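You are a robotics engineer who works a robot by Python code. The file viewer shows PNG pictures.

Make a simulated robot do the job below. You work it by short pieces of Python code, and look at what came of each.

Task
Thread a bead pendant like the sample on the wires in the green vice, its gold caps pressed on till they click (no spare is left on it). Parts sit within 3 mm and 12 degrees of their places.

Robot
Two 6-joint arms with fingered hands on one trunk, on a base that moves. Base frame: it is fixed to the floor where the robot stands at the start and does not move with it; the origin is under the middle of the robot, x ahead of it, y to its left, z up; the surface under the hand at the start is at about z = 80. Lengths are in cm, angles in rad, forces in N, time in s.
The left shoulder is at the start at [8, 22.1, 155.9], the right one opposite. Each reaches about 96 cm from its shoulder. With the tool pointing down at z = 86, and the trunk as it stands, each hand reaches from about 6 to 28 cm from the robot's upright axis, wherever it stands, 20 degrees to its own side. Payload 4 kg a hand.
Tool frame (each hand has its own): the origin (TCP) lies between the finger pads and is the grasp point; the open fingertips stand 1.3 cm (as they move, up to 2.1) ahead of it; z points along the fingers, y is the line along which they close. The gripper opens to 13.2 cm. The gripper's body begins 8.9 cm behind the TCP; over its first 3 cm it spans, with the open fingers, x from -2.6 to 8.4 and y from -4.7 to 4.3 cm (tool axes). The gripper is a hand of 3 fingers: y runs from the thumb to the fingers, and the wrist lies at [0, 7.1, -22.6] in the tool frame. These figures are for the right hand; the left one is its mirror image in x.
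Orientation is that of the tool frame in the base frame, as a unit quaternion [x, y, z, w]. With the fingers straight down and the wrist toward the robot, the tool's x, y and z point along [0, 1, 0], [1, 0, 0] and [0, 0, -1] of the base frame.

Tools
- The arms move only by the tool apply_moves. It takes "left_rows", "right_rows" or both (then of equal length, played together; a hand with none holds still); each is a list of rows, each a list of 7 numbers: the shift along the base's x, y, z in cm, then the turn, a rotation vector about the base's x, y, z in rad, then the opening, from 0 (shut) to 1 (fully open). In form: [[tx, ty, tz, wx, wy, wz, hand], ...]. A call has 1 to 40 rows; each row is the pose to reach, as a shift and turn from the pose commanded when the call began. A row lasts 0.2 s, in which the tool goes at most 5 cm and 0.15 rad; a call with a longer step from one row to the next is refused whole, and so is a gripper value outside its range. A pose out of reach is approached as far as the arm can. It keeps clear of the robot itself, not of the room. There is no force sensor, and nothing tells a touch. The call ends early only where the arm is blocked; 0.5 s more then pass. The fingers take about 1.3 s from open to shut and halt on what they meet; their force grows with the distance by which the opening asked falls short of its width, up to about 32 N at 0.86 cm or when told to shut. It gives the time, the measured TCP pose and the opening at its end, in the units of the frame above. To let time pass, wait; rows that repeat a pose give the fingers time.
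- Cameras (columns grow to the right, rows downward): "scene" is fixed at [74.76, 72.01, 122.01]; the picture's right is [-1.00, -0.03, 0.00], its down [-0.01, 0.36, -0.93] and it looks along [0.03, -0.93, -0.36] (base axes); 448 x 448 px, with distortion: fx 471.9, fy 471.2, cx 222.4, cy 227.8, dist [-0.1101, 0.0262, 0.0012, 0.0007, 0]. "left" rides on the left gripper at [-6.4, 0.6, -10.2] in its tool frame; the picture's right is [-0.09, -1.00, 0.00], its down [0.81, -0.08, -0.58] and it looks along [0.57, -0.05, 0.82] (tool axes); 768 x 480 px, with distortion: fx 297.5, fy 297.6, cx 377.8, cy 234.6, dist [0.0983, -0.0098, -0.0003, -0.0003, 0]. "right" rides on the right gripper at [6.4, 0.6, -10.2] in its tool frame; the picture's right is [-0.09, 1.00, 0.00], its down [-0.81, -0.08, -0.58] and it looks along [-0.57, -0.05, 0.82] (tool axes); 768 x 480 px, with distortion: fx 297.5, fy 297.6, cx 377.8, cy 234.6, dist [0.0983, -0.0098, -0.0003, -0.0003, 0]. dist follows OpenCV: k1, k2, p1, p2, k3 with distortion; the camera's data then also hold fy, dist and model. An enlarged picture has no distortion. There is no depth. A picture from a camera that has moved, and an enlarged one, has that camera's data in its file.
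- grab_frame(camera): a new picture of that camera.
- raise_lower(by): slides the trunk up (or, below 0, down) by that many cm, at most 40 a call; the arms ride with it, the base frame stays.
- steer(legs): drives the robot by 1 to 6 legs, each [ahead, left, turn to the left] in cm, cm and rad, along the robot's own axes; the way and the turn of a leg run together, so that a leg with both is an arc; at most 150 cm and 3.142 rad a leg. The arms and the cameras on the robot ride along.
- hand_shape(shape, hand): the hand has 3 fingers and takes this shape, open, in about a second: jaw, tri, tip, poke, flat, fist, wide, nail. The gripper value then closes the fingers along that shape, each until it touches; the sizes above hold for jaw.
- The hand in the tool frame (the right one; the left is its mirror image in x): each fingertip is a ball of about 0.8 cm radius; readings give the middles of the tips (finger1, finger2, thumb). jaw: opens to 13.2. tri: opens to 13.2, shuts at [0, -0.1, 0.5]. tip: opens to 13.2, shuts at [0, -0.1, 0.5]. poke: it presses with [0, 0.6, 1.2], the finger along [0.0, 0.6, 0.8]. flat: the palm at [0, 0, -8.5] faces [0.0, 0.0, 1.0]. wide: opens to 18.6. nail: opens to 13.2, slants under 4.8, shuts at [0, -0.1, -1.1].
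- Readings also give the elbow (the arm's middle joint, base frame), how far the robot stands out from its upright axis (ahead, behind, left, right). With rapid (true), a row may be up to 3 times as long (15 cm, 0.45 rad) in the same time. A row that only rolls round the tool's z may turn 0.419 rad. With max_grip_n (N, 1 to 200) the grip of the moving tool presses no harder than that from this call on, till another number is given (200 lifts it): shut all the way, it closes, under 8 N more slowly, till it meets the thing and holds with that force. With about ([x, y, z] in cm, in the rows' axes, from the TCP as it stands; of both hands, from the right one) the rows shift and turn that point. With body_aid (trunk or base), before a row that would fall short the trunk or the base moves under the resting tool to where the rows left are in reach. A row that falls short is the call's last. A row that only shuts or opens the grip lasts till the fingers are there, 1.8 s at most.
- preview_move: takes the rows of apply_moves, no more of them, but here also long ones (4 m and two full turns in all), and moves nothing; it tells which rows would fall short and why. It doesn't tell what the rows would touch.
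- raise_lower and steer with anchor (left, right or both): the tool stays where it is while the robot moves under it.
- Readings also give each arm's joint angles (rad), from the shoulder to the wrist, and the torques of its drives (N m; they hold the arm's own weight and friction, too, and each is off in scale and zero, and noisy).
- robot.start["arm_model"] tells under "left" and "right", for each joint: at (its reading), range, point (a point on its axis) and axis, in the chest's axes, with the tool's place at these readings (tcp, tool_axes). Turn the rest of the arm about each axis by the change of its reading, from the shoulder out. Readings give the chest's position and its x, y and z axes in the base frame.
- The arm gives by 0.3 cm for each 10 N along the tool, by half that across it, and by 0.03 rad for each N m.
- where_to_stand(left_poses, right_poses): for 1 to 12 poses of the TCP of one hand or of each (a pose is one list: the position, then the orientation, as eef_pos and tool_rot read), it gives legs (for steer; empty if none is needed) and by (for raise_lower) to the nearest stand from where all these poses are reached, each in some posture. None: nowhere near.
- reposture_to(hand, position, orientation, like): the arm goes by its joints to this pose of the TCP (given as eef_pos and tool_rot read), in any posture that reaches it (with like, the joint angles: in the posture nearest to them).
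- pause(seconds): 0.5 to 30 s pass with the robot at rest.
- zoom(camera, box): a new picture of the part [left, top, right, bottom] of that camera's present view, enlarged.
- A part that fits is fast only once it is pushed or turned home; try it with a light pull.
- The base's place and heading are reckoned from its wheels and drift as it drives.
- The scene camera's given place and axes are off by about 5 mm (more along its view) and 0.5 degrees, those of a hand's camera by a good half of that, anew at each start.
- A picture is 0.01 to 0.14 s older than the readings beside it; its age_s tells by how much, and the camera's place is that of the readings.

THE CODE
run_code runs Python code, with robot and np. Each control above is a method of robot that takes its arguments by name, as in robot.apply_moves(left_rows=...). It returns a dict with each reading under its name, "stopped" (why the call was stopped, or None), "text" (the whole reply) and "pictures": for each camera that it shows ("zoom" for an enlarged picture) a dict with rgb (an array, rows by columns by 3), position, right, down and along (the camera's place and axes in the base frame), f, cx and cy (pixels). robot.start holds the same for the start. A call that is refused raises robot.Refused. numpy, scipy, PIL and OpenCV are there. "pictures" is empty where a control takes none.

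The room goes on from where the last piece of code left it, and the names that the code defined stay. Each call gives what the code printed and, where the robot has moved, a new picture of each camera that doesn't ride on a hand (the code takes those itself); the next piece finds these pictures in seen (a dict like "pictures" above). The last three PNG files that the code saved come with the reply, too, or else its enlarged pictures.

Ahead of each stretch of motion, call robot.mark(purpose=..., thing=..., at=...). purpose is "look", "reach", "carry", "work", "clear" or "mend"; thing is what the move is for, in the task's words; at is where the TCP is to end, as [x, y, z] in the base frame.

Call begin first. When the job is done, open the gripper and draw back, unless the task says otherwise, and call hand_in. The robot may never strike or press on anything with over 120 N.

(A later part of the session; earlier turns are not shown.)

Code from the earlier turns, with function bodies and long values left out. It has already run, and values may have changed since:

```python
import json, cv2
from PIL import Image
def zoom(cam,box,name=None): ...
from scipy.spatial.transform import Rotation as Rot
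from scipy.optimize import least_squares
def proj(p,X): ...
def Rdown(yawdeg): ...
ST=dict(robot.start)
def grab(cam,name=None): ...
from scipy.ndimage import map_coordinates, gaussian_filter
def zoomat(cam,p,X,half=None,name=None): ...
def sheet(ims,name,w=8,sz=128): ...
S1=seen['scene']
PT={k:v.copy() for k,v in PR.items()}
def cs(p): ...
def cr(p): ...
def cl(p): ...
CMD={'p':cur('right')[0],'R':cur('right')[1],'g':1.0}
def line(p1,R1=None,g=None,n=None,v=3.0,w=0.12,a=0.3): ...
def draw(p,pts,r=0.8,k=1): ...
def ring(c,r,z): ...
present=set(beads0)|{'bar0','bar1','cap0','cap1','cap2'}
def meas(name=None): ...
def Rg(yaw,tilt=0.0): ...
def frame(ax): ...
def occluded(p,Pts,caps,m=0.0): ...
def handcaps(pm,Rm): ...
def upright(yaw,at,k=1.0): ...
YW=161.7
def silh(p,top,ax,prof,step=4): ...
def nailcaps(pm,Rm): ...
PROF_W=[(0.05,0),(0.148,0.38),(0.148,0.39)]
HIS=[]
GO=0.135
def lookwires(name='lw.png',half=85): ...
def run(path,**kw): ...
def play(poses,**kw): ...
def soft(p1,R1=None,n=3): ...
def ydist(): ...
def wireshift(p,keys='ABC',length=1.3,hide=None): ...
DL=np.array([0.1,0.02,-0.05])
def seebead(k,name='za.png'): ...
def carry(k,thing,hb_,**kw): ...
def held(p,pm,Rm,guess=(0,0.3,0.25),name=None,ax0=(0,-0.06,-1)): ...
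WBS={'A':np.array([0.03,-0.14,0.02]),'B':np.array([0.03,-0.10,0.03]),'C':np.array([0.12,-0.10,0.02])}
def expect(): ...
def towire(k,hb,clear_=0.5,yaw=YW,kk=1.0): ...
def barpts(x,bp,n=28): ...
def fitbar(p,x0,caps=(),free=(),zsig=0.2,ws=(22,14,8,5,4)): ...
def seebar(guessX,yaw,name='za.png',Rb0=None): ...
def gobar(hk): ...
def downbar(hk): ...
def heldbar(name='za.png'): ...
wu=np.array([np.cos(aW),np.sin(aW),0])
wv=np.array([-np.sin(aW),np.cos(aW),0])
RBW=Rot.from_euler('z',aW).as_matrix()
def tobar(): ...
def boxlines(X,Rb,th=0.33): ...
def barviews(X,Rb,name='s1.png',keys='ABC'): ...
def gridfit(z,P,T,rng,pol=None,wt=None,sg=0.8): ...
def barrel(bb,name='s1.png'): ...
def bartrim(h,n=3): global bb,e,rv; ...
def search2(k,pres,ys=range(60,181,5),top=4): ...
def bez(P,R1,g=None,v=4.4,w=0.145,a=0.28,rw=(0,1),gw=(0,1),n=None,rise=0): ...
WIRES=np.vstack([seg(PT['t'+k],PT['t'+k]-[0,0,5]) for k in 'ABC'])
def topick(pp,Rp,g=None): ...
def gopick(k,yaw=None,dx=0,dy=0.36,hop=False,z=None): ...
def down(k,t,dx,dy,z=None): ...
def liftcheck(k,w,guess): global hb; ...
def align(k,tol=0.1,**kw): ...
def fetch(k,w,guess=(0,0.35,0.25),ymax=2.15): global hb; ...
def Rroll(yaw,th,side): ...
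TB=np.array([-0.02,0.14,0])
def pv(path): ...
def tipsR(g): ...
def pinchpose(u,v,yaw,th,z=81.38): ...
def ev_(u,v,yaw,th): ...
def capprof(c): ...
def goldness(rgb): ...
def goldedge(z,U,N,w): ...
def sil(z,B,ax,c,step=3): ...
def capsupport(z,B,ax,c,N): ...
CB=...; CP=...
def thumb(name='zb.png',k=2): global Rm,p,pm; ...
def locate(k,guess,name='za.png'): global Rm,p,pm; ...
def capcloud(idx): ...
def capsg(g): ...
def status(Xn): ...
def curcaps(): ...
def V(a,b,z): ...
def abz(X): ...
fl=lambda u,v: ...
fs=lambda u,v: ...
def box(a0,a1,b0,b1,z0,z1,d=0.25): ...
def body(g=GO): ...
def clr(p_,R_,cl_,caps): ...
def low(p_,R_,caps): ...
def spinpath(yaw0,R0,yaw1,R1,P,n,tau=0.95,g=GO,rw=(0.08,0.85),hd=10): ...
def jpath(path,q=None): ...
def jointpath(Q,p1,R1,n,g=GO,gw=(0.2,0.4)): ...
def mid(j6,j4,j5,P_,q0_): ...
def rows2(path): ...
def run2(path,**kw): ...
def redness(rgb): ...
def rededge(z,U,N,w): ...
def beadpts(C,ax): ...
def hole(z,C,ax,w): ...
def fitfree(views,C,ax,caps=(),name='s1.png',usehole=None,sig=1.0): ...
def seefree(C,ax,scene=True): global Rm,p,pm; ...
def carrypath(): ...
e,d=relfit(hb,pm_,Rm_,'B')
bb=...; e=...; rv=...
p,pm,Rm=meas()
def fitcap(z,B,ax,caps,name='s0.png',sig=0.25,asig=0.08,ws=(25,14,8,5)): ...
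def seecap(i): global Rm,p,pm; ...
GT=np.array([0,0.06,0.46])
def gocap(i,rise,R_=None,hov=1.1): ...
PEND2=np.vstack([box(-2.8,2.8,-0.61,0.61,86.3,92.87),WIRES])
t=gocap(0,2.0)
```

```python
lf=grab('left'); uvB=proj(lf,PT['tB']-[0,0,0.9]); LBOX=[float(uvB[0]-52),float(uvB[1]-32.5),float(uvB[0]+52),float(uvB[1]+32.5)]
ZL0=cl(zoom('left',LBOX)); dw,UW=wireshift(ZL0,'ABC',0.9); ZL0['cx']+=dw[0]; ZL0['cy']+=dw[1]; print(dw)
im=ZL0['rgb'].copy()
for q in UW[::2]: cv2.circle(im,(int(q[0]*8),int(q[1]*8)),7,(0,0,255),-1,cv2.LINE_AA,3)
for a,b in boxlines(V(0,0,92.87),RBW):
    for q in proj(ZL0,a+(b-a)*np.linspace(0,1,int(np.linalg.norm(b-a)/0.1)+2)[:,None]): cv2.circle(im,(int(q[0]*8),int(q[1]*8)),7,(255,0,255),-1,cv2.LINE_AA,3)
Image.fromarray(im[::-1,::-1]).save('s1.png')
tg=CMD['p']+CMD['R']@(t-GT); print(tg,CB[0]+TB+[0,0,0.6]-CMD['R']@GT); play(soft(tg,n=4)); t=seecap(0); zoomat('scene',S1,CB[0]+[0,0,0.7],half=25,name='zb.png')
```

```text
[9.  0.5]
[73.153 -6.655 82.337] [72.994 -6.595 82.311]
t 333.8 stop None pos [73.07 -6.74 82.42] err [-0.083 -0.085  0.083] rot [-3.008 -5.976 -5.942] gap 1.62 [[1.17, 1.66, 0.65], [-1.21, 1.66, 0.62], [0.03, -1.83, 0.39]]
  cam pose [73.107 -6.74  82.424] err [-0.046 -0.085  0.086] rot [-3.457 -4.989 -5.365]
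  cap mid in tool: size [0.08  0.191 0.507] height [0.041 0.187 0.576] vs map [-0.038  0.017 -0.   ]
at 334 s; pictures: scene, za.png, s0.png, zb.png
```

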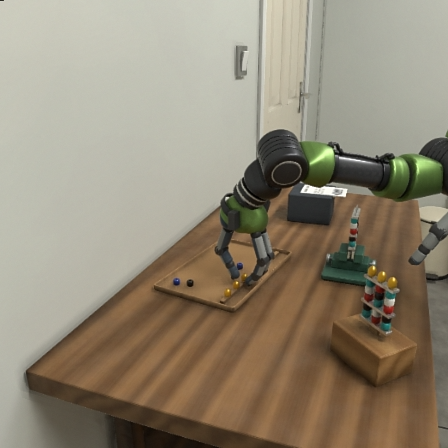

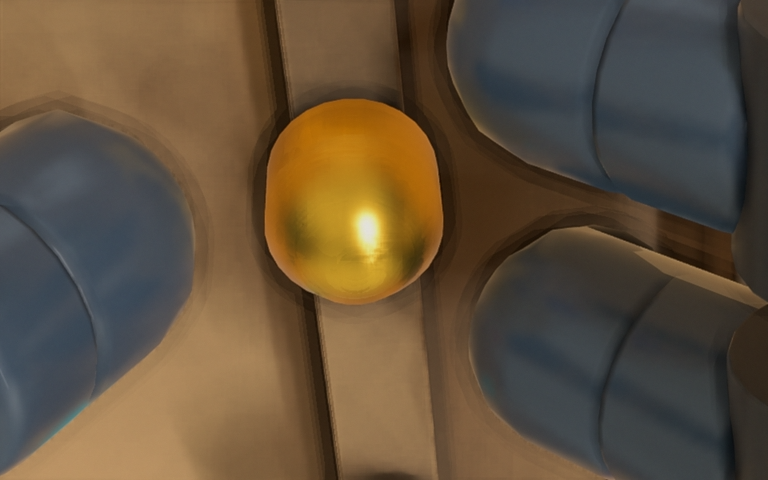

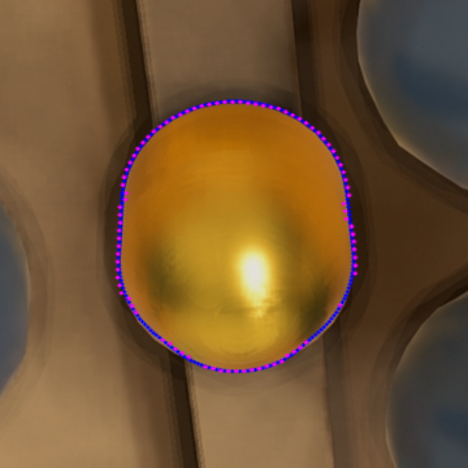

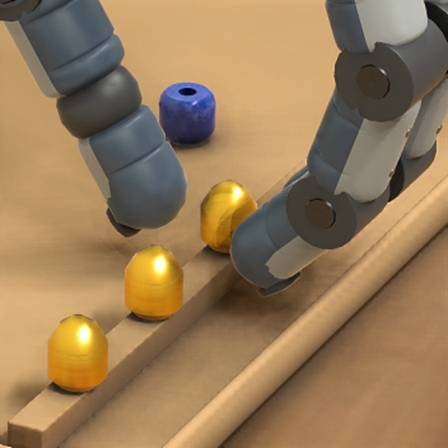

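```python
def heldcap(guess=None,name='s0.png'):
    global p,pm,Rm,hc
    p,pm,Rm=meas(); g=guess or hc; B=pm+Rm@g['bot']; z=cr(zoomat('right',p,B+0.6*Rm@g['ax'],half=64)); B,ax,im=fitcap(z,B,Rm@g['ax'],handcaps(pm,Rm),name=name,sig=0.2,asig=0.06,ws=(18,12,8,5))
    hc=dict(bot=Rm.T@(B-pm),ax=Rm.T@ax,im=im); f=np.array(ST['right_fingertips'])
    print('  cap bottom',hc['bot'],'axis',hc['ax'],'tilt',np.degrees(ax[:2]),'contact heights',np.round((f-hc['bot'])@hc['ax'],2),'radial',np.round(np.linalg.norm(np.cross(f-hc['bot'],hc['ax']),axis=1),2)); return hc
tg=CMD['p']+CMD['R']@(t-GT); play(soft(tg,n=2)); t=seecap(0)
if abs(t[0])<0.15 and abs(t[1]-0.06)<0.13 and abs(t[2]-0.46)<0.12:
    play([(CMD['p'],CMD['R'],0.0)],max_grip_n=2); heldcap(dict(bot=np.array([0,0.3,t[2]+0.6]),ax=Rm.T@[0,0,1.])); zoomat('scene',S1,CB[0]+[0,0,0.7],half=25,name='zb.png')
```

```text
t 334.8 stop None pos [72.86 -6.78 82.29] err [-0.149 -0.132  0.03 ] rot [-3.008 -5.976 -5.942] gap 1.62 [[1.17, 1.66, 0.65], [-1.21, 1.66, 0.62], [0.03, -1.83, 0.39]]
  cam pose [72.926 -6.757 82.368] err [-0.083 -0.11   0.108] rot [-3.692 -3.767 -3.771]
  cap mid in tool: size [-0.025  0.027  0.336] height [-0.13   0.013  0.516] vs map [ 0.014  0.07  -0.   ]
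t 336.1 stop None pos [72.86 -6.77 82.33] err [-0.149 -0.122  0.07 ] rot [-3.008 -5.976 -5.942] gap 0.03 [[1.17, 0.82, 0.46], [-1.16, 0.84, 0.59], [0.01, -0.92, 0.39]]
  cam pose [72.93  -6.746 82.398] err [-0.078 -0.098  0.138] rot [-3.545 -3.3   -3.68 ]
  cap bottom [0.048 0.402 0.957] axis [-0.1    0.048 -0.994] tilt [1.555 5.775] contact heights [0.4  0.51 0.5 ] radial [1.23 1.24 1.35]
at 336 s; pictures: scene, za.png, s0.png, zb.png
```

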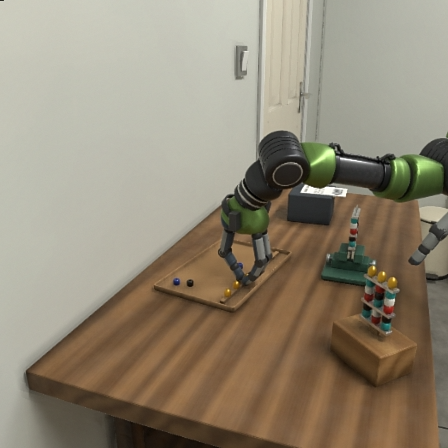

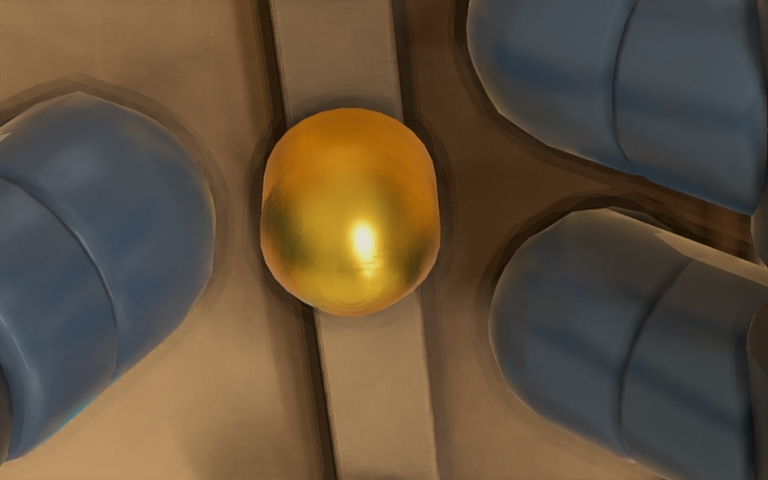

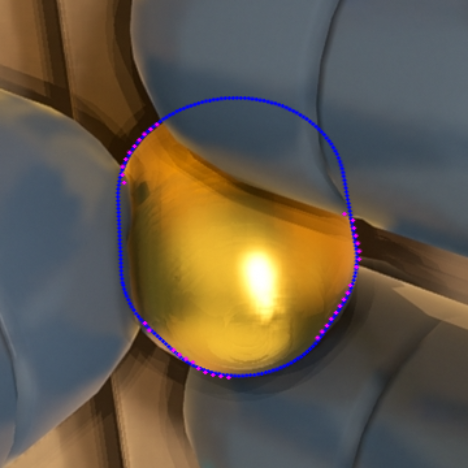

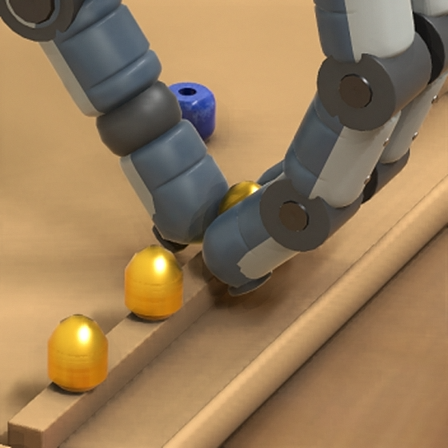

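```python
c=CMD['p'].copy(); robot.mark(purpose='carry',thing='gold cap',at=(PT['tB']+[0,0,1.4]).tolist())
play([(c+[0,0,h],CMD['R'],0) for h in (0.07,0.14,0.24,0.42,0.7)]); heldcap(); print(ydist()); zoomat('scene',S1,CB[0]+[0,0,0.7],half=25,name='zb.png'); zoomat('right',p,pm+Rm@hc['bot'],half=64,name='za.png')
```

```text
t 337.7 stop None pos [73.03 -6.78 83.07] err [ 0.021 -0.132  0.11 ] rot [-3.008 -5.976 -5.942] gap 0.05 [[1.17, 0.82, 0.46], [-1.16, 0.84, 0.59], [0.01, -0.92, 0.39]]
  cam pose [73.03  -6.76  82.967] err [ 0.021 -0.112  0.007] rot [-3.082 -5.353 -3.387]
  cap bottom [0.043 0.4   0.95 ] axis [-0.092  0.051 -0.994] tilt [1.066 5.435] contact heights [0.4  0.49 0.49] radial [1.23 1.24 1.35]
1.75
at 338 s; pictures: scene, s0.png, zb.png, za.png
```

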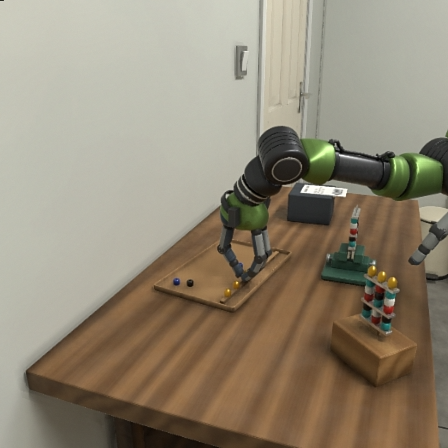

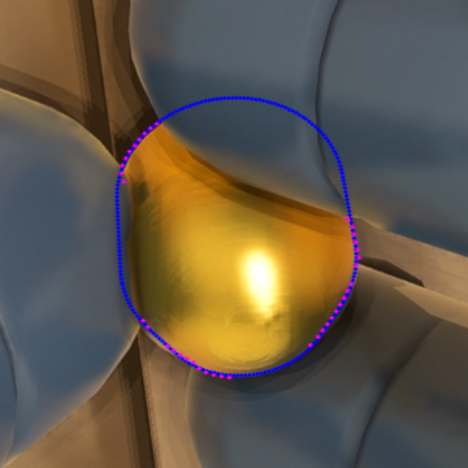

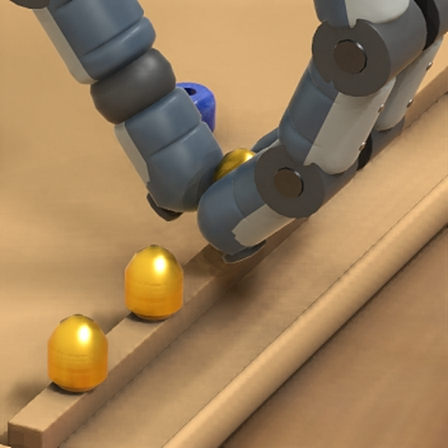

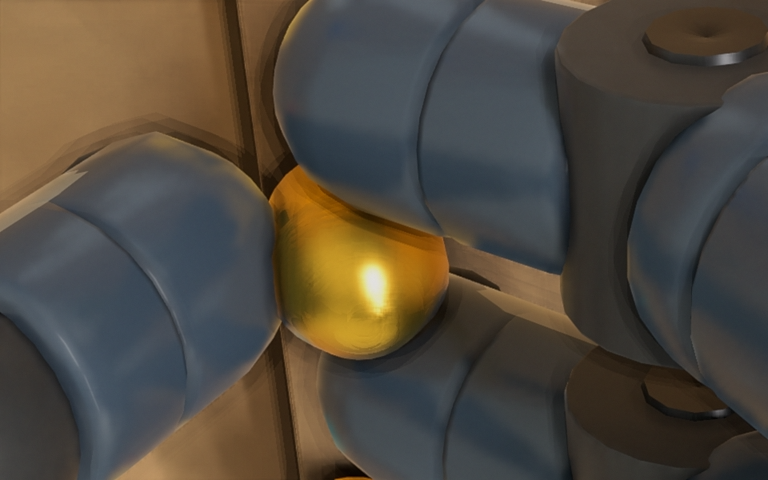

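```python
def leftview():
    z=cl(zoom('left',LBOX)); g=lambda im:cv2.cvtColor(im,cv2.COLOR_RGB2GRAY).astype(np.float32)
    x0,y0,x1,y1=LT; r=cv2.matchTemplate(g(z['rgb']),g(ZL0['rgb'])[y0:y1,x0:x1],cv2.TM_CCOEFF_NORMED); _,mx,_,(i,j)=cv2.minMaxLoc(r)
    sub=lambda a,b,c:0.5*(a-c)/(a-2*b+c); dx=i-x0+sub(*r[j,i-1:i+2]); dy=j-y0+(sub(*r[j-1:j+2,i]) if 0<j<len(r)-1 else 0)
    z2=dict(ZL0); z2['rgb']=z['rgb']; z2['cx']=ZL0['cx']+dx; z2['cy']=ZL0['cy']+dy; print('  left shift',round(dx,1),round(dy,1),round(mx,2)); return z2
c_=proj(ZL0,V(0,0,91.0)); LT=[int(c_[0]-220),max(12,int(c_[1]-60)),int(c_[0]+220),int(c_[1]+75)]; print(LT)
def sceneview(X):
    z=cs(zoomat('scene',S1,X,half=25)); z['cy']+=1; return z
def capviews(Z,B,ax,name='s1.png',extra=None,pts=None):
    ims=[]
    for n_,z in enumerate(Z):
        K=4 if n_==0 else 2; h=62 if n_==0 else 124; c=proj(z,B+0.1*ax).astype(int)
        im=cv2.resize(cv2.copyMakeBorder(z['rgb'],h,h,h,h,cv2.BORDER_CONSTANT)[c[1]:c[1]+2*h,c[0]:c[0]+2*h],None,fx=K,fy=K,interpolation=cv2.INTER_CUBIC)
        L_=[(q,(0,255,255)) for q in sil(z,B,ax,CP,2.5*4/K)[0]]+[(q,(0,0,255)) for j in 'ABC' for q in silh(z,PT['t'+j],[0,0,1],PROF_W+[(0.148,0.9)],step=2.5*4/K)[0]]
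        if pts: L_+=[(q,(255,0,255)) for q in pts[n_]]
        for q,col in L_: q=(q-c+h+.5)*K-.5; cv2.circle(im,(int(q[0]*8),int(q[1]*8)),8,col,-1,cv2.LINE_AA,3)
        ims.append(im[::-1,::-1] if n_==1 else im)
    if extra is not None: ims.append(extra)
    sheet(ims,name,w=len(ims),sz=496)
def tocap(k,yaw,hc,h=0.6):
    R1=upright(yaw,hc['ax']); p1=PT['t'+k]+[0,0,h]-R1@hc['bot']-WBS[k]; c=CMD['p']; d_=c-p1; d_[2]=0; d_/=np.linalg.norm(d_)
    path=bez([c+[0,0,4],c+[0,0,11],p1+d_*9+[0,0,5],p1+[0,0,3.4],p1+[0,0,1.6],p1],R1,rw=(0.05,0.9),v=3.4)
    cl_=[clr(a,b,PEND2,body(0.01)) for a,b,_ in path]; print(np.round(cl_[-6:],2)); assert min(cl_)>0.3
    robot.mark(purpose='carry',thing='gold cap',at=p1.tolist()); run(path)
present.discard('cap0'); hc0=dict(bot=np.array([0,0.4,0.98]),ax=np.array([0,0.045,-0.999])); tocap('B',YW,hc0); print(ydist())
heldcap(hc0); Z=[sceneview(PT['tB']+[0,0,0.5]),leftview()]; capviews(Z,pm+Rm@hc['bot']+DL,Rm@hc['ax'])
```

```text
[170, 49, 610, 184]
[2.39 1.71 1.12 0.72 0.53 0.5 ]
t 341.2 stop None pos [ 52.08 -13.25  95.46] err [-0.068 -0.234  0.046] rot [-1.269 -6.101 -8.826] gap 0.05 [[1.17, 0.82, 0.46], [-1.16, 0.84, 0.59], [0.01, -0.92, 0.39]]
1.75
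  cam pose [ 52.101 -13.211  95.563] err [-0.047 -0.195  0.149] rot [-3.809 -5.676 -6.718]
  cap bottom [-0.038  0.395  1.028] axis [-0.062  0.051 -0.997] tilt [0.489 3.722] contact heights [0.51 0.53 0.57] radial [1.3  1.17 1.35]
  left shift 0.4 0.1 0.93
at 341 s; pictures: scene, s0.png, s1.png
```

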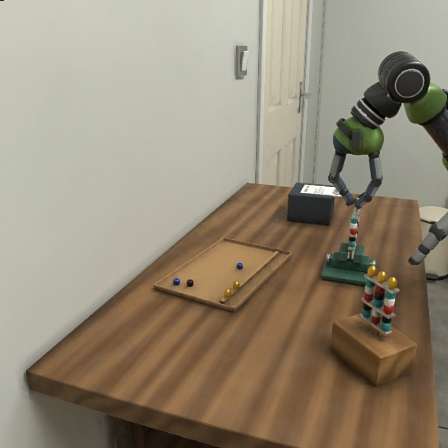

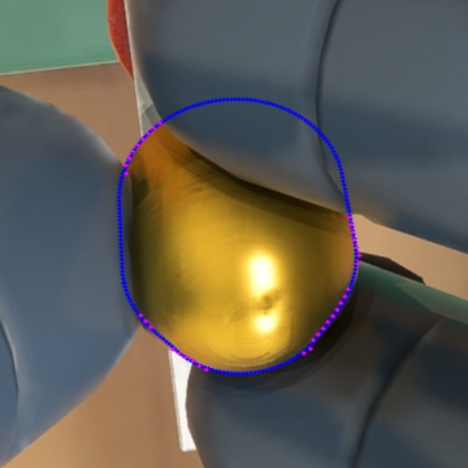

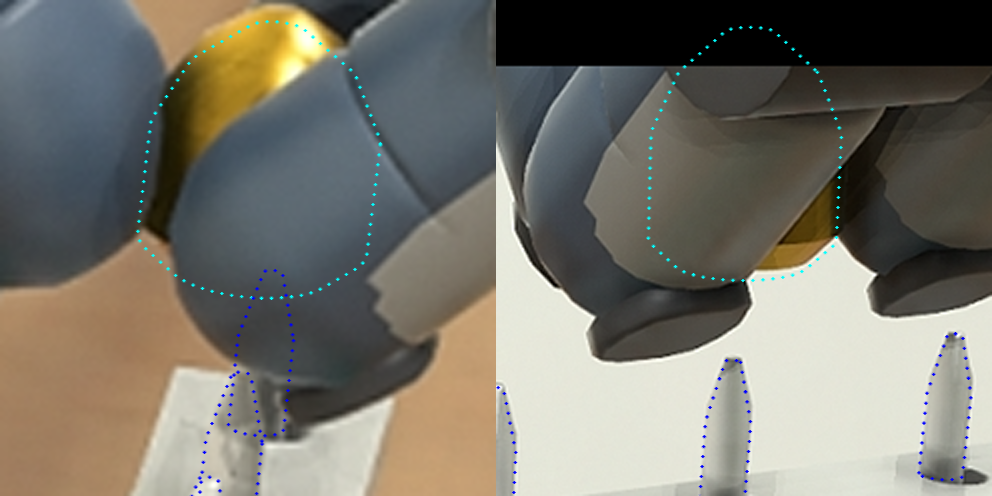

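```python
def caprel(k,hc_,name='s1.png',tprior=None):
    global p,pm,Rm,hc,e,d
    p,pm,Rm=meas(); ax=np.array(hc_['ax'],float); M=hc_['bot']+0.6*ax; M0=M.copy(); a0=ax.copy() if tprior is None else np.array(tprior); d=DL+[0,0,0.03]
    Z=[sceneview(PT['t'+k]+[0,0,0.5]),leftview(),cr(zoomat('right',p,pm+Rm@M,half=64))]
    for it,w in enumerate((0.22,0.14,0.08,0.05,0.04)):
        obs=[]
        for n_,z in enumerate(Z):
            o=pm+(d if n_<2 else 0); B=o+Rm@(M-0.6*ax); A=Rm@ax; s_=z['f']/np.linalg.norm(B-z['position']); U,N,X=sil(z,B,A,CP,max(1.5,0.03*s_)); s,g=goldedge(z,U,N,max(2.5,w*s_*(1 if n_<2 else 0.7))); T=U+s[:,None]*N
            caps=handcaps(o,Rm); occ=caps[1:2]+nailcaps(o,Rm)[1:2] if n_<2 else caps
            wt=np.clip((g-0.08)/0.12,0,1)*~occluded(z,X,occ,0.05 if n_<2 else -0.05)*((T[:,0]>3)&(T[:,1]>3)&(T[:,0]<z['rgb'].shape[1]-4)&(T[:,1]<z['rgb'].shape[0]-4))
            o_=T+0.05*s_*N; col=np.stack([map_coordinates(z['rgb'][...,c].astype(float),[o_[:,1],o_[:,0]],order=1,mode='nearest') for c in range(3)],1); blue=col[:,2]>col[:,0]*0.98
            if n_==2: wt=wt*~blue
            if n_==0: wt=wt*~(blue&((X-B)@A<1.0))
            if n_==1: wt=wt*((X-B)@A<0.6)
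            obs.append((z,T,N,wt,s_))
        a,b,_=frame(ax)
        def f(x):
            A=ax+x[3]*a+x[4]*b; A/=np.linalg.norm(A); Mn=M+x[:3]; r=[(Mn-M0)/[0.06,0.15,0.15],(A-a0)/0.04,(d+x[5:]-DL)/0.11]
            for n_,(z,T,N,wt,s_) in enumerate(obs): r.append(wt*(capsupport(z,pm+((d+x[5:]) if n_<2 else 0)+Rm@(Mn-0.6*A),Rm@A,CP,N)-(T*N).sum(1))/s_/0.03)
            return np.concatenate(r)
        so=least_squares(f,np.zeros(8),loss='soft_l1'); x=so.x; M=M+x[:3]; ax=ax+x[3]*a+x[4]*b; ax/=np.linalg.norm(ax); d=d+x[5:]
    hc=dict(bot=M-0.6*ax,ax=ax); B=pm+d+Rm@hc['bot']; e=B-PT['t'+k]; A=Rm@ax
    z=Z[2]; im=z['rgb'].copy(); U=sil(z,pm+Rm@hc['bot'],A,CP,5)[0]
    for q,col in [(q,(0,255,255)) for q in U]+[(q,(255,0,255)) for q in obs[2][1][obs[2][3]>0.3]]: cv2.circle(im,(int(q[0]*8),int(q[1]*8)),8,col,-1,cv2.LINE_AA,3)
    c=U.mean(0).astype(int); im=cv2.copyMakeBorder(im,180,180,180,180,cv2.BORDER_CONSTANT)[c[1]:c[1]+360,c[0]:c[0]+360]
    capviews(Z[:2],B,A,name,im,[o[1][o[3]>0.3] for o in obs[:2]]); bias=B-(CMD['p']+CMD['R']@hc['bot']); HIS.append((k,CMD['p'].copy(),CMD['R'],e.copy(),bias))
    print('  bot',hc['bot'],'ax',ax,'d',d,'n',[round(o[3].sum()) for o in obs],'\n  bottom-tip',e,'a,b',np.round([e@wu,e@wv],3),'tilt a,b',np.round(np.degrees([A@wu,A@wv]),1),'bias',bias); return e
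e=caprel('B',hc0)
```

```text
cam pose [ 52.101 -13.211  95.563] err [-0.047 -0.195  0.149] rot [-3.809 -5.676 -6.718]
  left shift 0.4 0.1 0.93
  bot [-0.035  0.363  0.933] ax [ 0.006  0.097 -0.995] d [ 0.072  0.051 -0.055] n [35, 18, 30] 
  bottom-tip [ 0.019 -0.014  0.686] a,b [-0.007 -0.023] tilt a,b [-0.2  3.4] bias [ 0.032 -0.145  0.091]
at 341 s; pictures: s1.png
```

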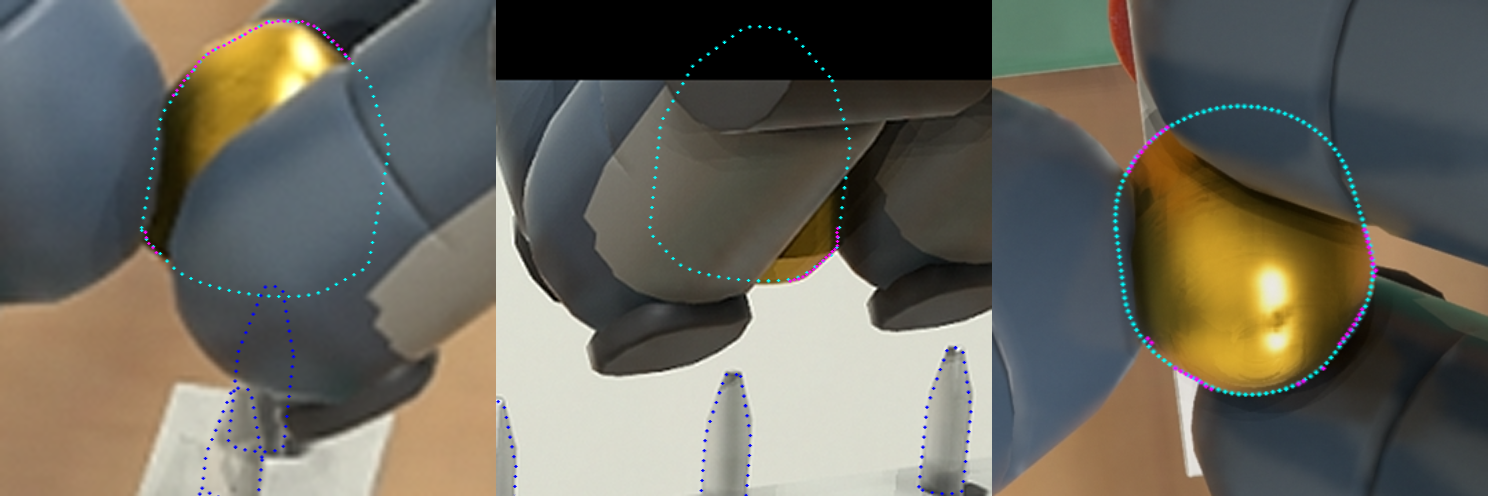

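```python
def captrim(k,h=0.14,fix=0.8,n=3):
    A=Rm@hc['ax']; v=np.cross(A,[0,0,1.]); R1=Rot.from_rotvec(v*fix*(np.linalg.norm(v)>0.03)).as_matrix()@CMD['R']
    tg=CMD['p']+CMD['R']@hc['bot']-R1@hc['bot']-expect()+[0,0,h]; play(soft(tg,R1,n=n)); return caprel(k,hc)
e=captrim('B')
```

```text
t 342.1 stop None pos [ 52.08 -13.15  94.91] err [-0.077 -0.119  0.062] rot [ -4.492  -6.174 -10.245] gap 0.05 [[1.17, 0.82, 0.46], [-1.16, 0.84, 0.59], [0.01, -0.92, 0.39]]
  cam pose [ 52.066 -13.234  94.98 ] err [-0.091 -0.204  0.132] rot [-5.237 -2.553 -7.739]
  left shift 1.6 -0.2 0.93
  bot [-0.044  0.343  0.938] ax [ 0.007  0.124 -0.992] d [ 0.18  -0.006 -0.06 ] n [33, 19, 30] 
  bottom-tip [ 0.068 -0.082  0.112] a,b [-0.056 -0.09 ] tilt a,b [0.1 2.1] bias [ 0.093 -0.211  0.07 ]
at 342 s; pictures: scene, s1.png
```

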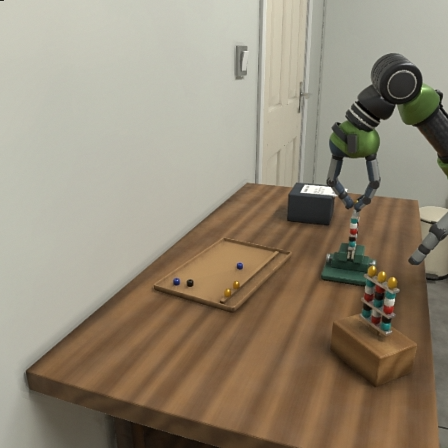

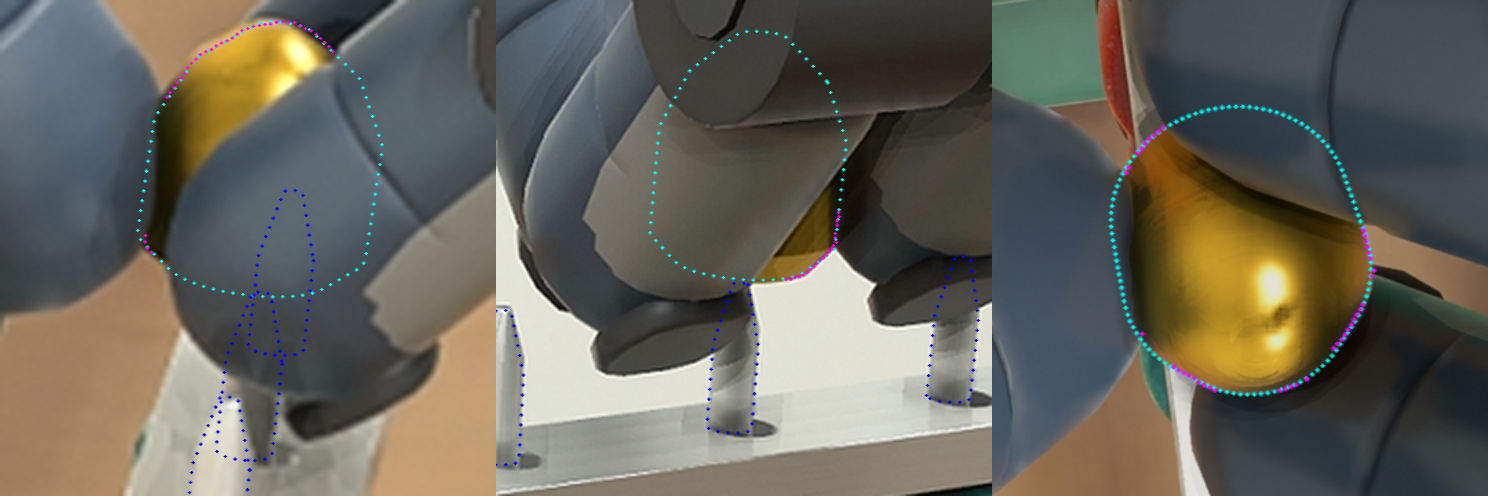

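```python
tg=CMD['p']-e*[0.8,0.8,0]-[0,0,0.05]; play(soft(tg,n=1)); hcB=dict(bot=hc['bot'],ax=hc['ax']); e=caprel('B',hcB,tprior=(0,0.06,-0.998))
```

```text
t 342.6 stop None pos [ 52.06 -13.08  94.87] err [-0.042 -0.115  0.072] rot [-5.593 -4.502 -9.01 ] gap 0.05 [[1.17, 0.82, 0.46], [-1.16, 0.84, 0.59], [0.01, -0.92, 0.39]]
  cam pose [ 52.111 -13.112  94.732] err [ 0.009 -0.147 -0.065] rot [-6.245 -1.92  -6.326]
  left shift 1.5 0.3 0.93
  bot [-0.014  0.367  0.893] ax [ 0.008  0.095 -0.995] d [ 0.046 -0.017  0.072] n [35, 19, 38] 
  bottom-tip [-0.049  0.006  0.045] a,b [-0.009  0.048] tilt a,b [0.  0.4] bias [ 0.057 -0.167  0.005]
at 343 s; pictures: scene, s1.png
```

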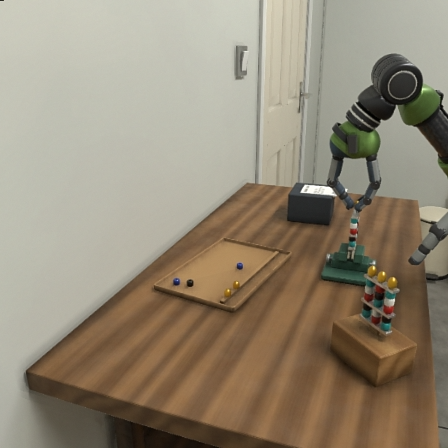

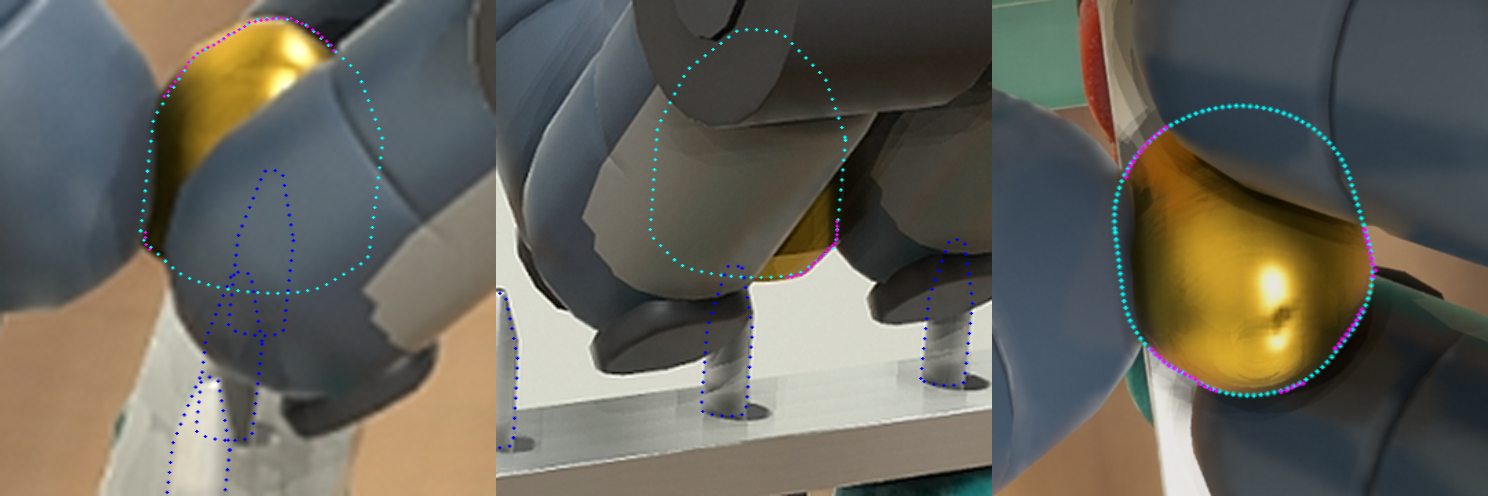

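```python
tg=CMD['p']-e*[0.6,0.6,1]-[0,0,0.5]; robot.mark(purpose='carry',thing='gold cap',at=tg.tolist()); play(line(tg,n=4)); b0=hc['bot'].copy(); e=caprel('B',hc,tprior=(0,0.06,-0.998)); print(hc['bot']-b0)
```

```text
t 343.6 stop None pos [ 52.27 -12.97  94.29] err [ 0.139 -0.001  0.037] rot [-5.593 -4.502 -9.01 ] gap 0.06 [[1.17, 0.82, 0.46], [-1.16, 0.84, 0.59], [0.01, -0.92, 0.39]]
  cam pose [ 52.115 -13.149  94.377] err [-0.016 -0.18   0.125] rot [-5.177 -1.096 -5.127]
  left shift 1.0 2.6 0.94
  bot [-0.028  0.356  0.9  ] ax [ 0.015  0.103 -0.995] d [ 0.061  0.072 -0.045] n [34, 17, 34] 
  bottom-tip [-0.017  0.069 -0.435] a,b [0.061 0.038] tilt a,b [-0.4  0.8] bias [ 0.046 -0.11   0.078]
[-0.014 -0.01   0.007]
at 344 s; pictures: scene, s1.png
```

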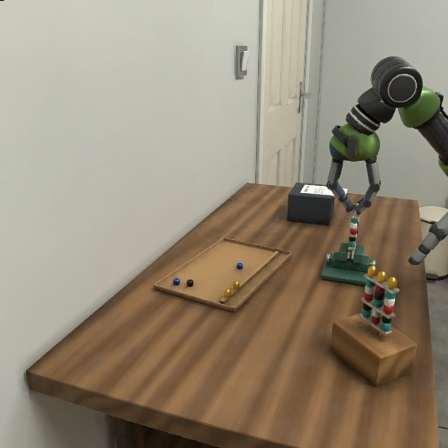

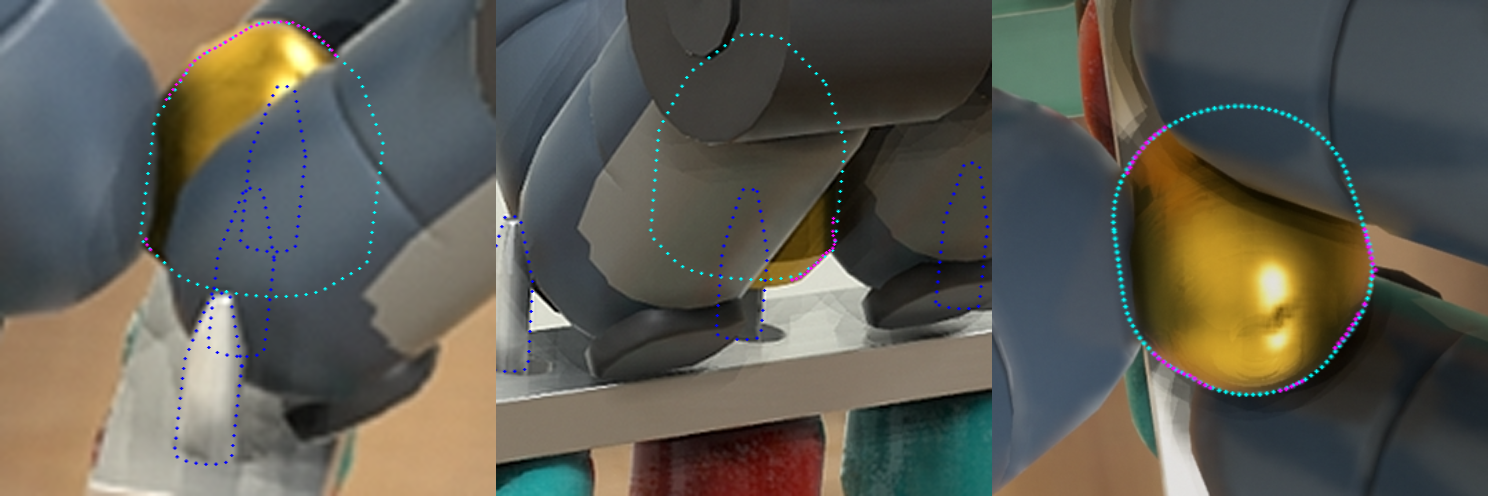

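```python
def capheight(k,name='s1.png',guess=0.15):
    Z=[sceneview(PT['t'+k]),leftview()]; best=None; p_,pm_,Rm_=meas(); zr=cr(zoomat('right',p_,PT['t'+k],half=75,name='za.png'))
    capviews(Z,np.r_[PT['t'+k][:2],92.87+guess],np.array([0,0,1.]),name); return Z
robot.mark(purpose='clear',thing='gold cap',at=CMD['p'].tolist()); play([(CMD['p'],CMD['R'],GO)]); Z=capheight('B',guess=0); lookwires()
```

```text
t 344.6 stop None pos [ 52.18 -13.02  94.23] err [ 0.049 -0.051 -0.023] rot [-5.593 -4.502 -9.01 ] gap 1.87 [[1.25, 1.68, 0.5], [-1.25, 1.77, 0.51], [-0.06, -1.79, 0.39]]
  left shift 1.6 -1.3 0.97
  cam pose [ 52.103 -13.107  94.196] err [-0.028 -0.138 -0.057] rot [-8.775 -1.56  -5.741]
at 345 s; pictures: scene, za.png, s1.png, lw.png
```

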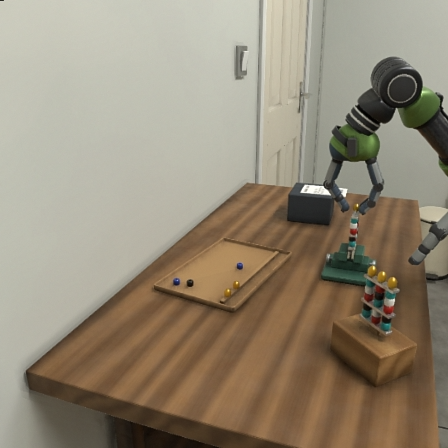

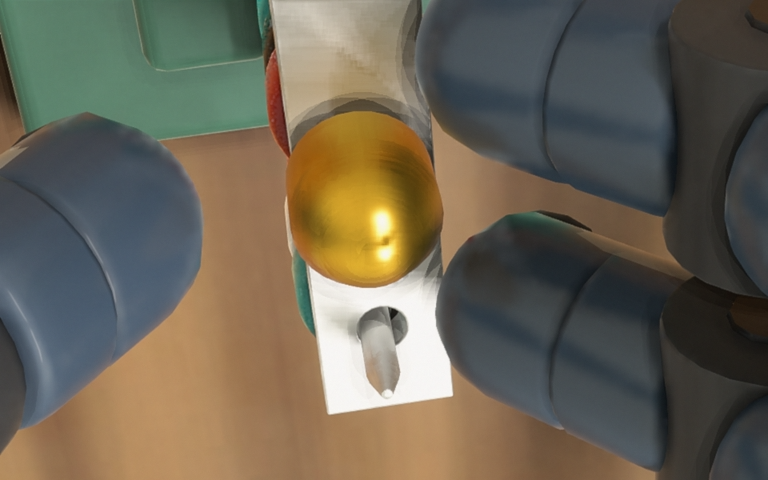

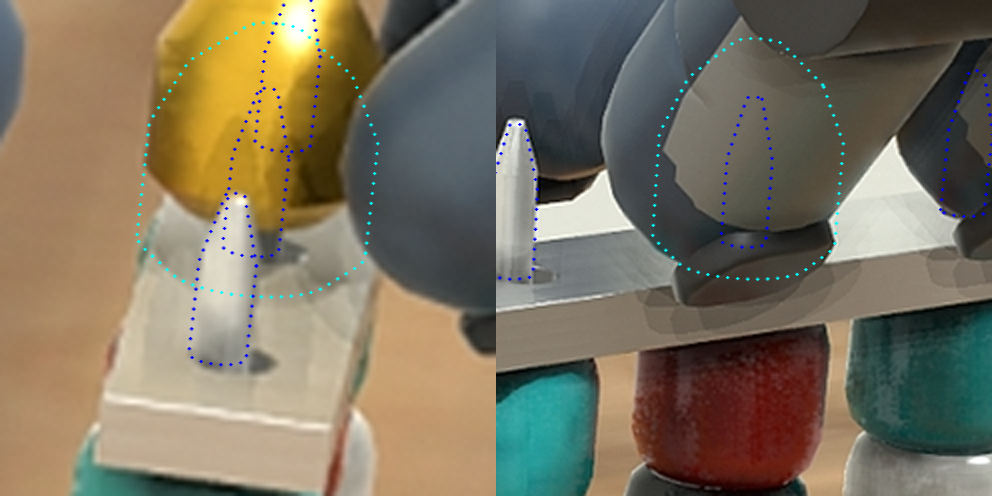

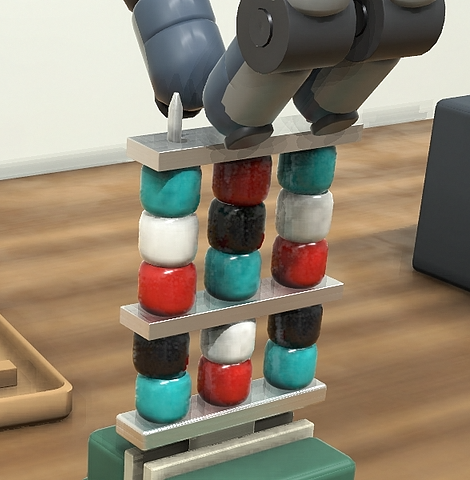

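```python
def capz(k,name='s1.png',use=(0,1)):
    Z=[sceneview(PT['t'+k]),leftview()]; hs=np.arange(-0.2,0.8,0.02); sc=[]
    for h in hs:
        s=0
        for n_ in use:
            z=Z[n_]; G=goldness(z['rgb']) if h==hs[0] else z['G']; z['G']=G; B=np.r_[PT['t'+k][:2],92.87+h]; U,N,X=sil(z,B,[0,0,1.],CP,3); k_=1.5 if n_==0 else 3
            sm=lambda Q:map_coordinates(G,[Q[:,1],Q[:,0]],order=1,mode='nearest'); s+=(np.tanh((sm(U-k_*N)-sm(U+k_*N))/0.2)*np.abs(N[:,1])).mean()
        sc.append(s)
    h=hs[int(np.argmax(sc))]; capviews(Z,np.r_[PT['t'+k][:2],92.87+h],np.array([0,0,1.]),name); print('  cap',k,'gap',round(h,2),'score',round(max(sc),2)); return h
GPR=0.25; THP=np.array([0,-(0.9+6.6*GPR)+0.12,0.4])
def overcap(k,top,yaw=YW,h=0.3):
    R1=Rdown(yaw); p1=np.r_[PT['t'+k][:2],top+0.9+h]-R1@THP-WBS[k]; c=CMD['p']
    path=bez([c+[0,0,2.2],np.r_[c[:2],p1[2]+0.9],p1+[0,0,0.9],p1],R1,g=GPR,rw=(0.35,0.9),gw=(0.1,0.6),n=9)
    cc=np.vstack([PEND2]+[ring(np.r_[PT['t'+j][:2],0],r_,tp-h_) for j,tp in TOPS.items() for r_,h_ in [(0.6,1.2),(0.6,0.6),(0.45,0.27),(0.17,0)]])
    cl_=[clr(a,b,cc,body(g_)[:7:3]) for a,b,g_ in path]; print(np.round(cl_,2)); assert min(cl_[1:])>0.1
    robot.mark(purpose='reach',thing='gold cap',at=p1.tolist()); run(path,max_grip_n=200)
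def thumbviews(k,name='s0.png'):
    global p,pm,Rm
    p,pm,Rm=meas(); T=pm+DL+Rm@np.array(ST['right_fingertips'])[2]; Z=[sceneview(PT['t'+k]+[0,0,0.7]),leftview()]
    zl=cl(zoomat('left',grab('left'),PT['t'+k]+[0,0,0.7],half=52)); zl['cx']+=9; 
    a=draw(Z[0],[T],0.88,2)[208:688,208:688]; b=draw(zl,[T],0.88,1)[::-1,::-1][:,144:624]; Image.fromarray(np.hstack([a,b])).save(name); dT=T-PT['t'+k]; print('  thumb rel wire a,b',np.round([dT@wu,dT@wv],2),'z',round(T[2],2)); return T
h=capz('B',use=(0,)); TOPS={'B':92.87+h+1.42}
overcap('B',TOPS['B']); T=thumbviews('B'); h=capz('B')
```

```text
left shift 1.6 -1.3 0.97
  cap B gap 0.42 score 0.4
[0.37 0.8  1.29 1.37 0.98 0.7  0.46 0.31 0.27]
t 346.6 stop None pos [ 49.2  -12.15  96.39] err [-0.22  -0.036  0.13 ] rot [-2.072 -3.965 -6.018] gap 3.28 [[1.12, 2.45, 0.52], [-1.19, 2.39, 0.49], [-0.01, -2.5, 0.33]]
  cam pose [ 49.336 -12.253  96.272] err [-0.083 -0.14   0.012] rot [-1.204 -3.396 -7.262]
  left shift 0.9 -0.4 0.94
  thumb rel wire a,b [-0.03 -0.03] z 95.9
  left shift 0.9 -0.3 0.94
  cap B gap 0.42 score 0.91
at 347 s; pictures: scene, s0.png, s1.png
```

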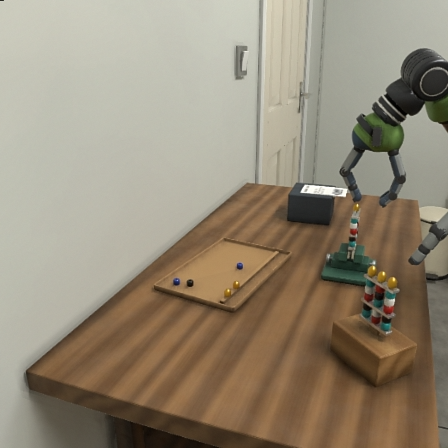

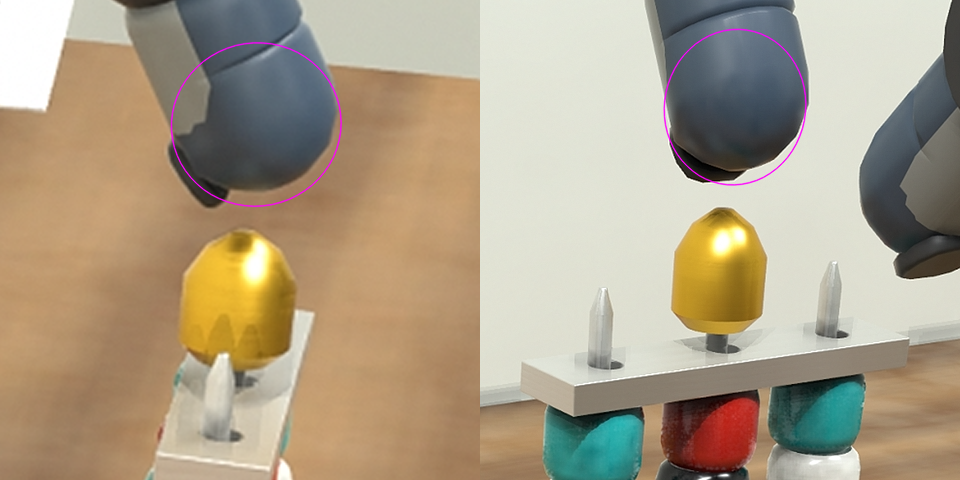

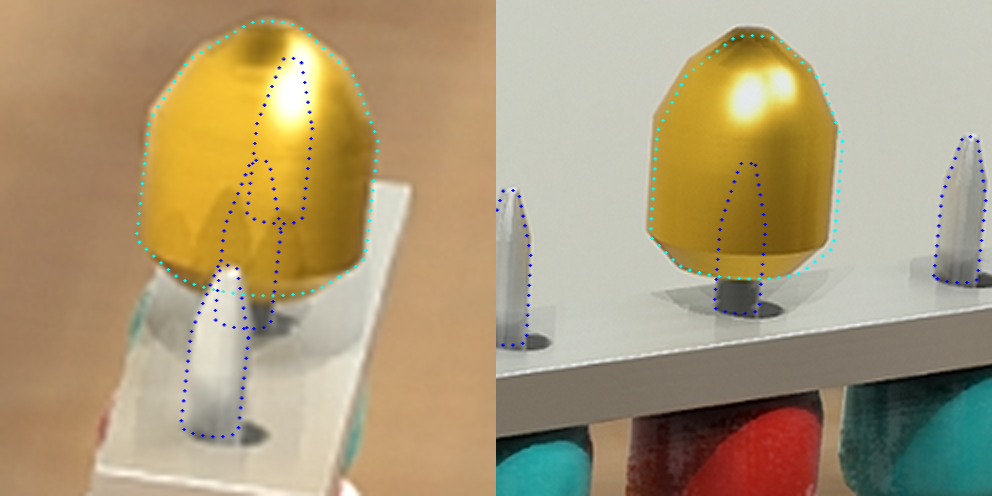

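```python
Zc=[sceneview(PT['tB']),leftview()]; Bc=np.r_[PT['tB'][:2],93.29]; CPn=CP.copy(); Ax=np.array([0,0,1.])
for w in (10,6,4):
    obs=[]
    for z in Zc:
        U,N,X=sil(z,Bc,Ax,CPn,2); s,g=goldedge(z,U,N,w*(0.5 if z is Zc[0] else 1)); obs.append((z,U+s[:,None]*N,N,np.clip((g-0.08)/0.1,0,1)))
    def f(x): return np.r_[np.concatenate([wt*(capsupport(z,x[8:11],np.r_[x[11:],1],x[:8],N)-(T*N).sum(1))*np.linalg.norm(Bc-z['position'])/z['f']/0.015 for z,T,N,wt in obs]),(x[:8]-CP)/0.1,x[11:]/0.05]
    x=least_squares(f,np.r_[CPn,Bc,Ax[:2]],loss='soft_l1').x; CPn=x[:8]; Bc=x[8:11]; Ax=np.r_[x[11:],1]; Ax/=np.linalg.norm(Ax)
print(CPn,Bc-PT['tB'],Ax); CP=CPn
c=CMD['p']-0.15*wv; ZP0=CMD['p'][2]; tg=c-[0,0,1.35]; robot.mark(purpose='work',thing='gold cap',at=tg.tolist()); tq0=np.array(ST['right_joint torques']) if 'right_joint torques' in ST else print([k for k in ST if 'right' in k])
play([(c-[0,0,h_],CMD['R'],GPR) for h_ in (0.25,0.5,0.75,1.0,1.2,1.35)]); T=thumbviews('B'); h=capz('B')
```

```text
left shift 0.9 -0.4 0.94
[0.375 0.195 0.58  0.864 0.442 1.155 0.18  1.419] [ 0.015  0.028 -0.629] [-0.005  0.032  0.999]
t 348.3 stop None pos [ 49.47 -12.3   95.45] err [-0.092 -0.139  0.54 ] rot [ -5.492 -16.307  -8.809] gap 3.22 [[1.12, 2.45, 0.52], [-1.19, 2.39, 0.49], [-0.01, -2.5, 0.33]]
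  cam pose [ 49.621 -12.416  95.458] err [ 0.058 -0.255  0.548] rot [ -3.472 -17.819  -6.792]
  left shift 4.6 -0.1 0.94
  thumb rel wire a,b [-0.09 -0.36] z 95.12
  left shift 4.6 -0.1 0.94
  cap B gap 0.26 score 0.83
at 348 s; pictures: scene, s0.png, s1.png
```

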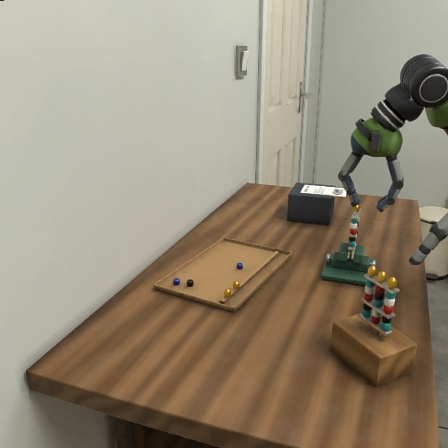

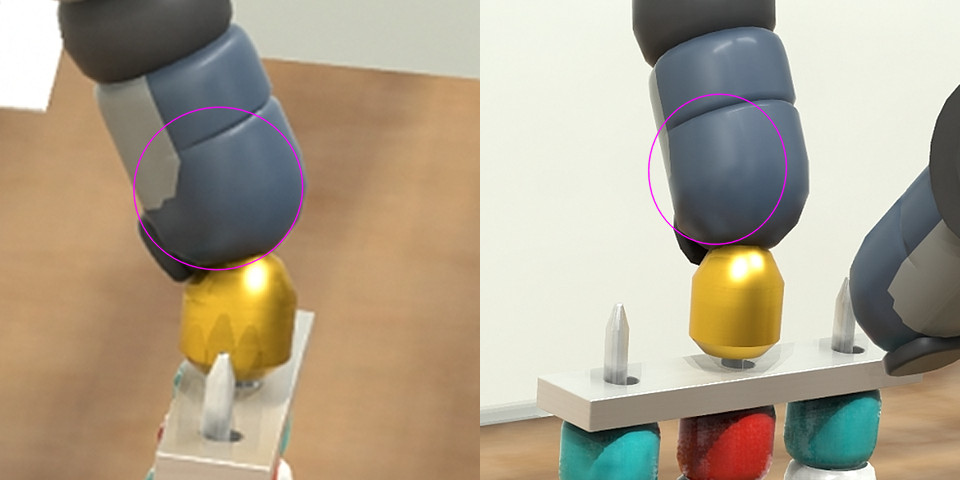

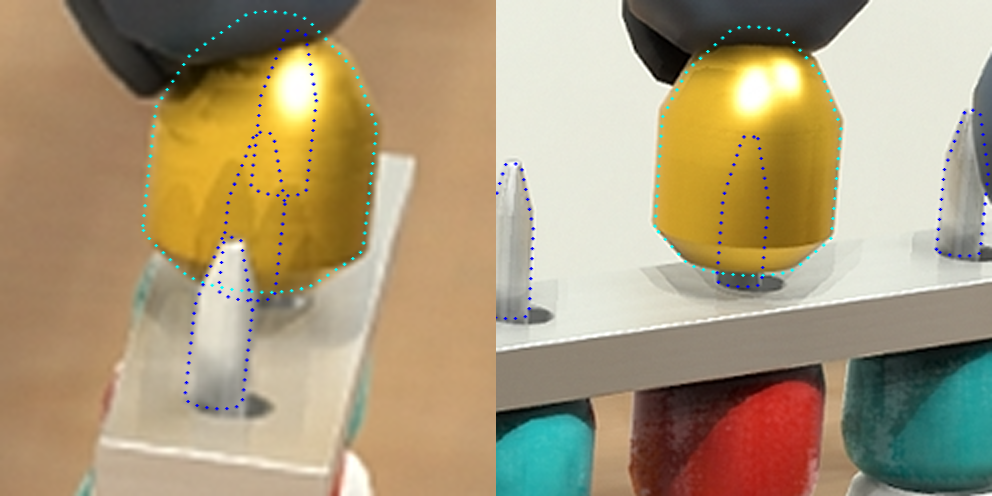

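```python
zsm=cs(zoom('scene',[358,258,408,308])); Image.fromarray(cv2.resize(zsm['rgb'],None,fx=2,fy=2,interpolation=cv2.INTER_CUBIC)).save('za.png')
print([k for k in ST if 'right' in k]); print(tq0, ST.get('right_joint torques'))
```

```text
['right_eef_pos', 'right_tool_rot', 'right_finger_gap', 'right_shape', 'right_fingertips', 'right_joint angles', 'right_joint torques', 'right_elbow', "right joints allow a turn about the tool's z of"]
[ 0.65  8.11 -0.34  6.97 -0.46  0.7  -0.1 ] [-0.68, 3.63, -0.12, 2.27, 0.26, -0.85, -0.1]
at 348 s; pictures: za.png
```

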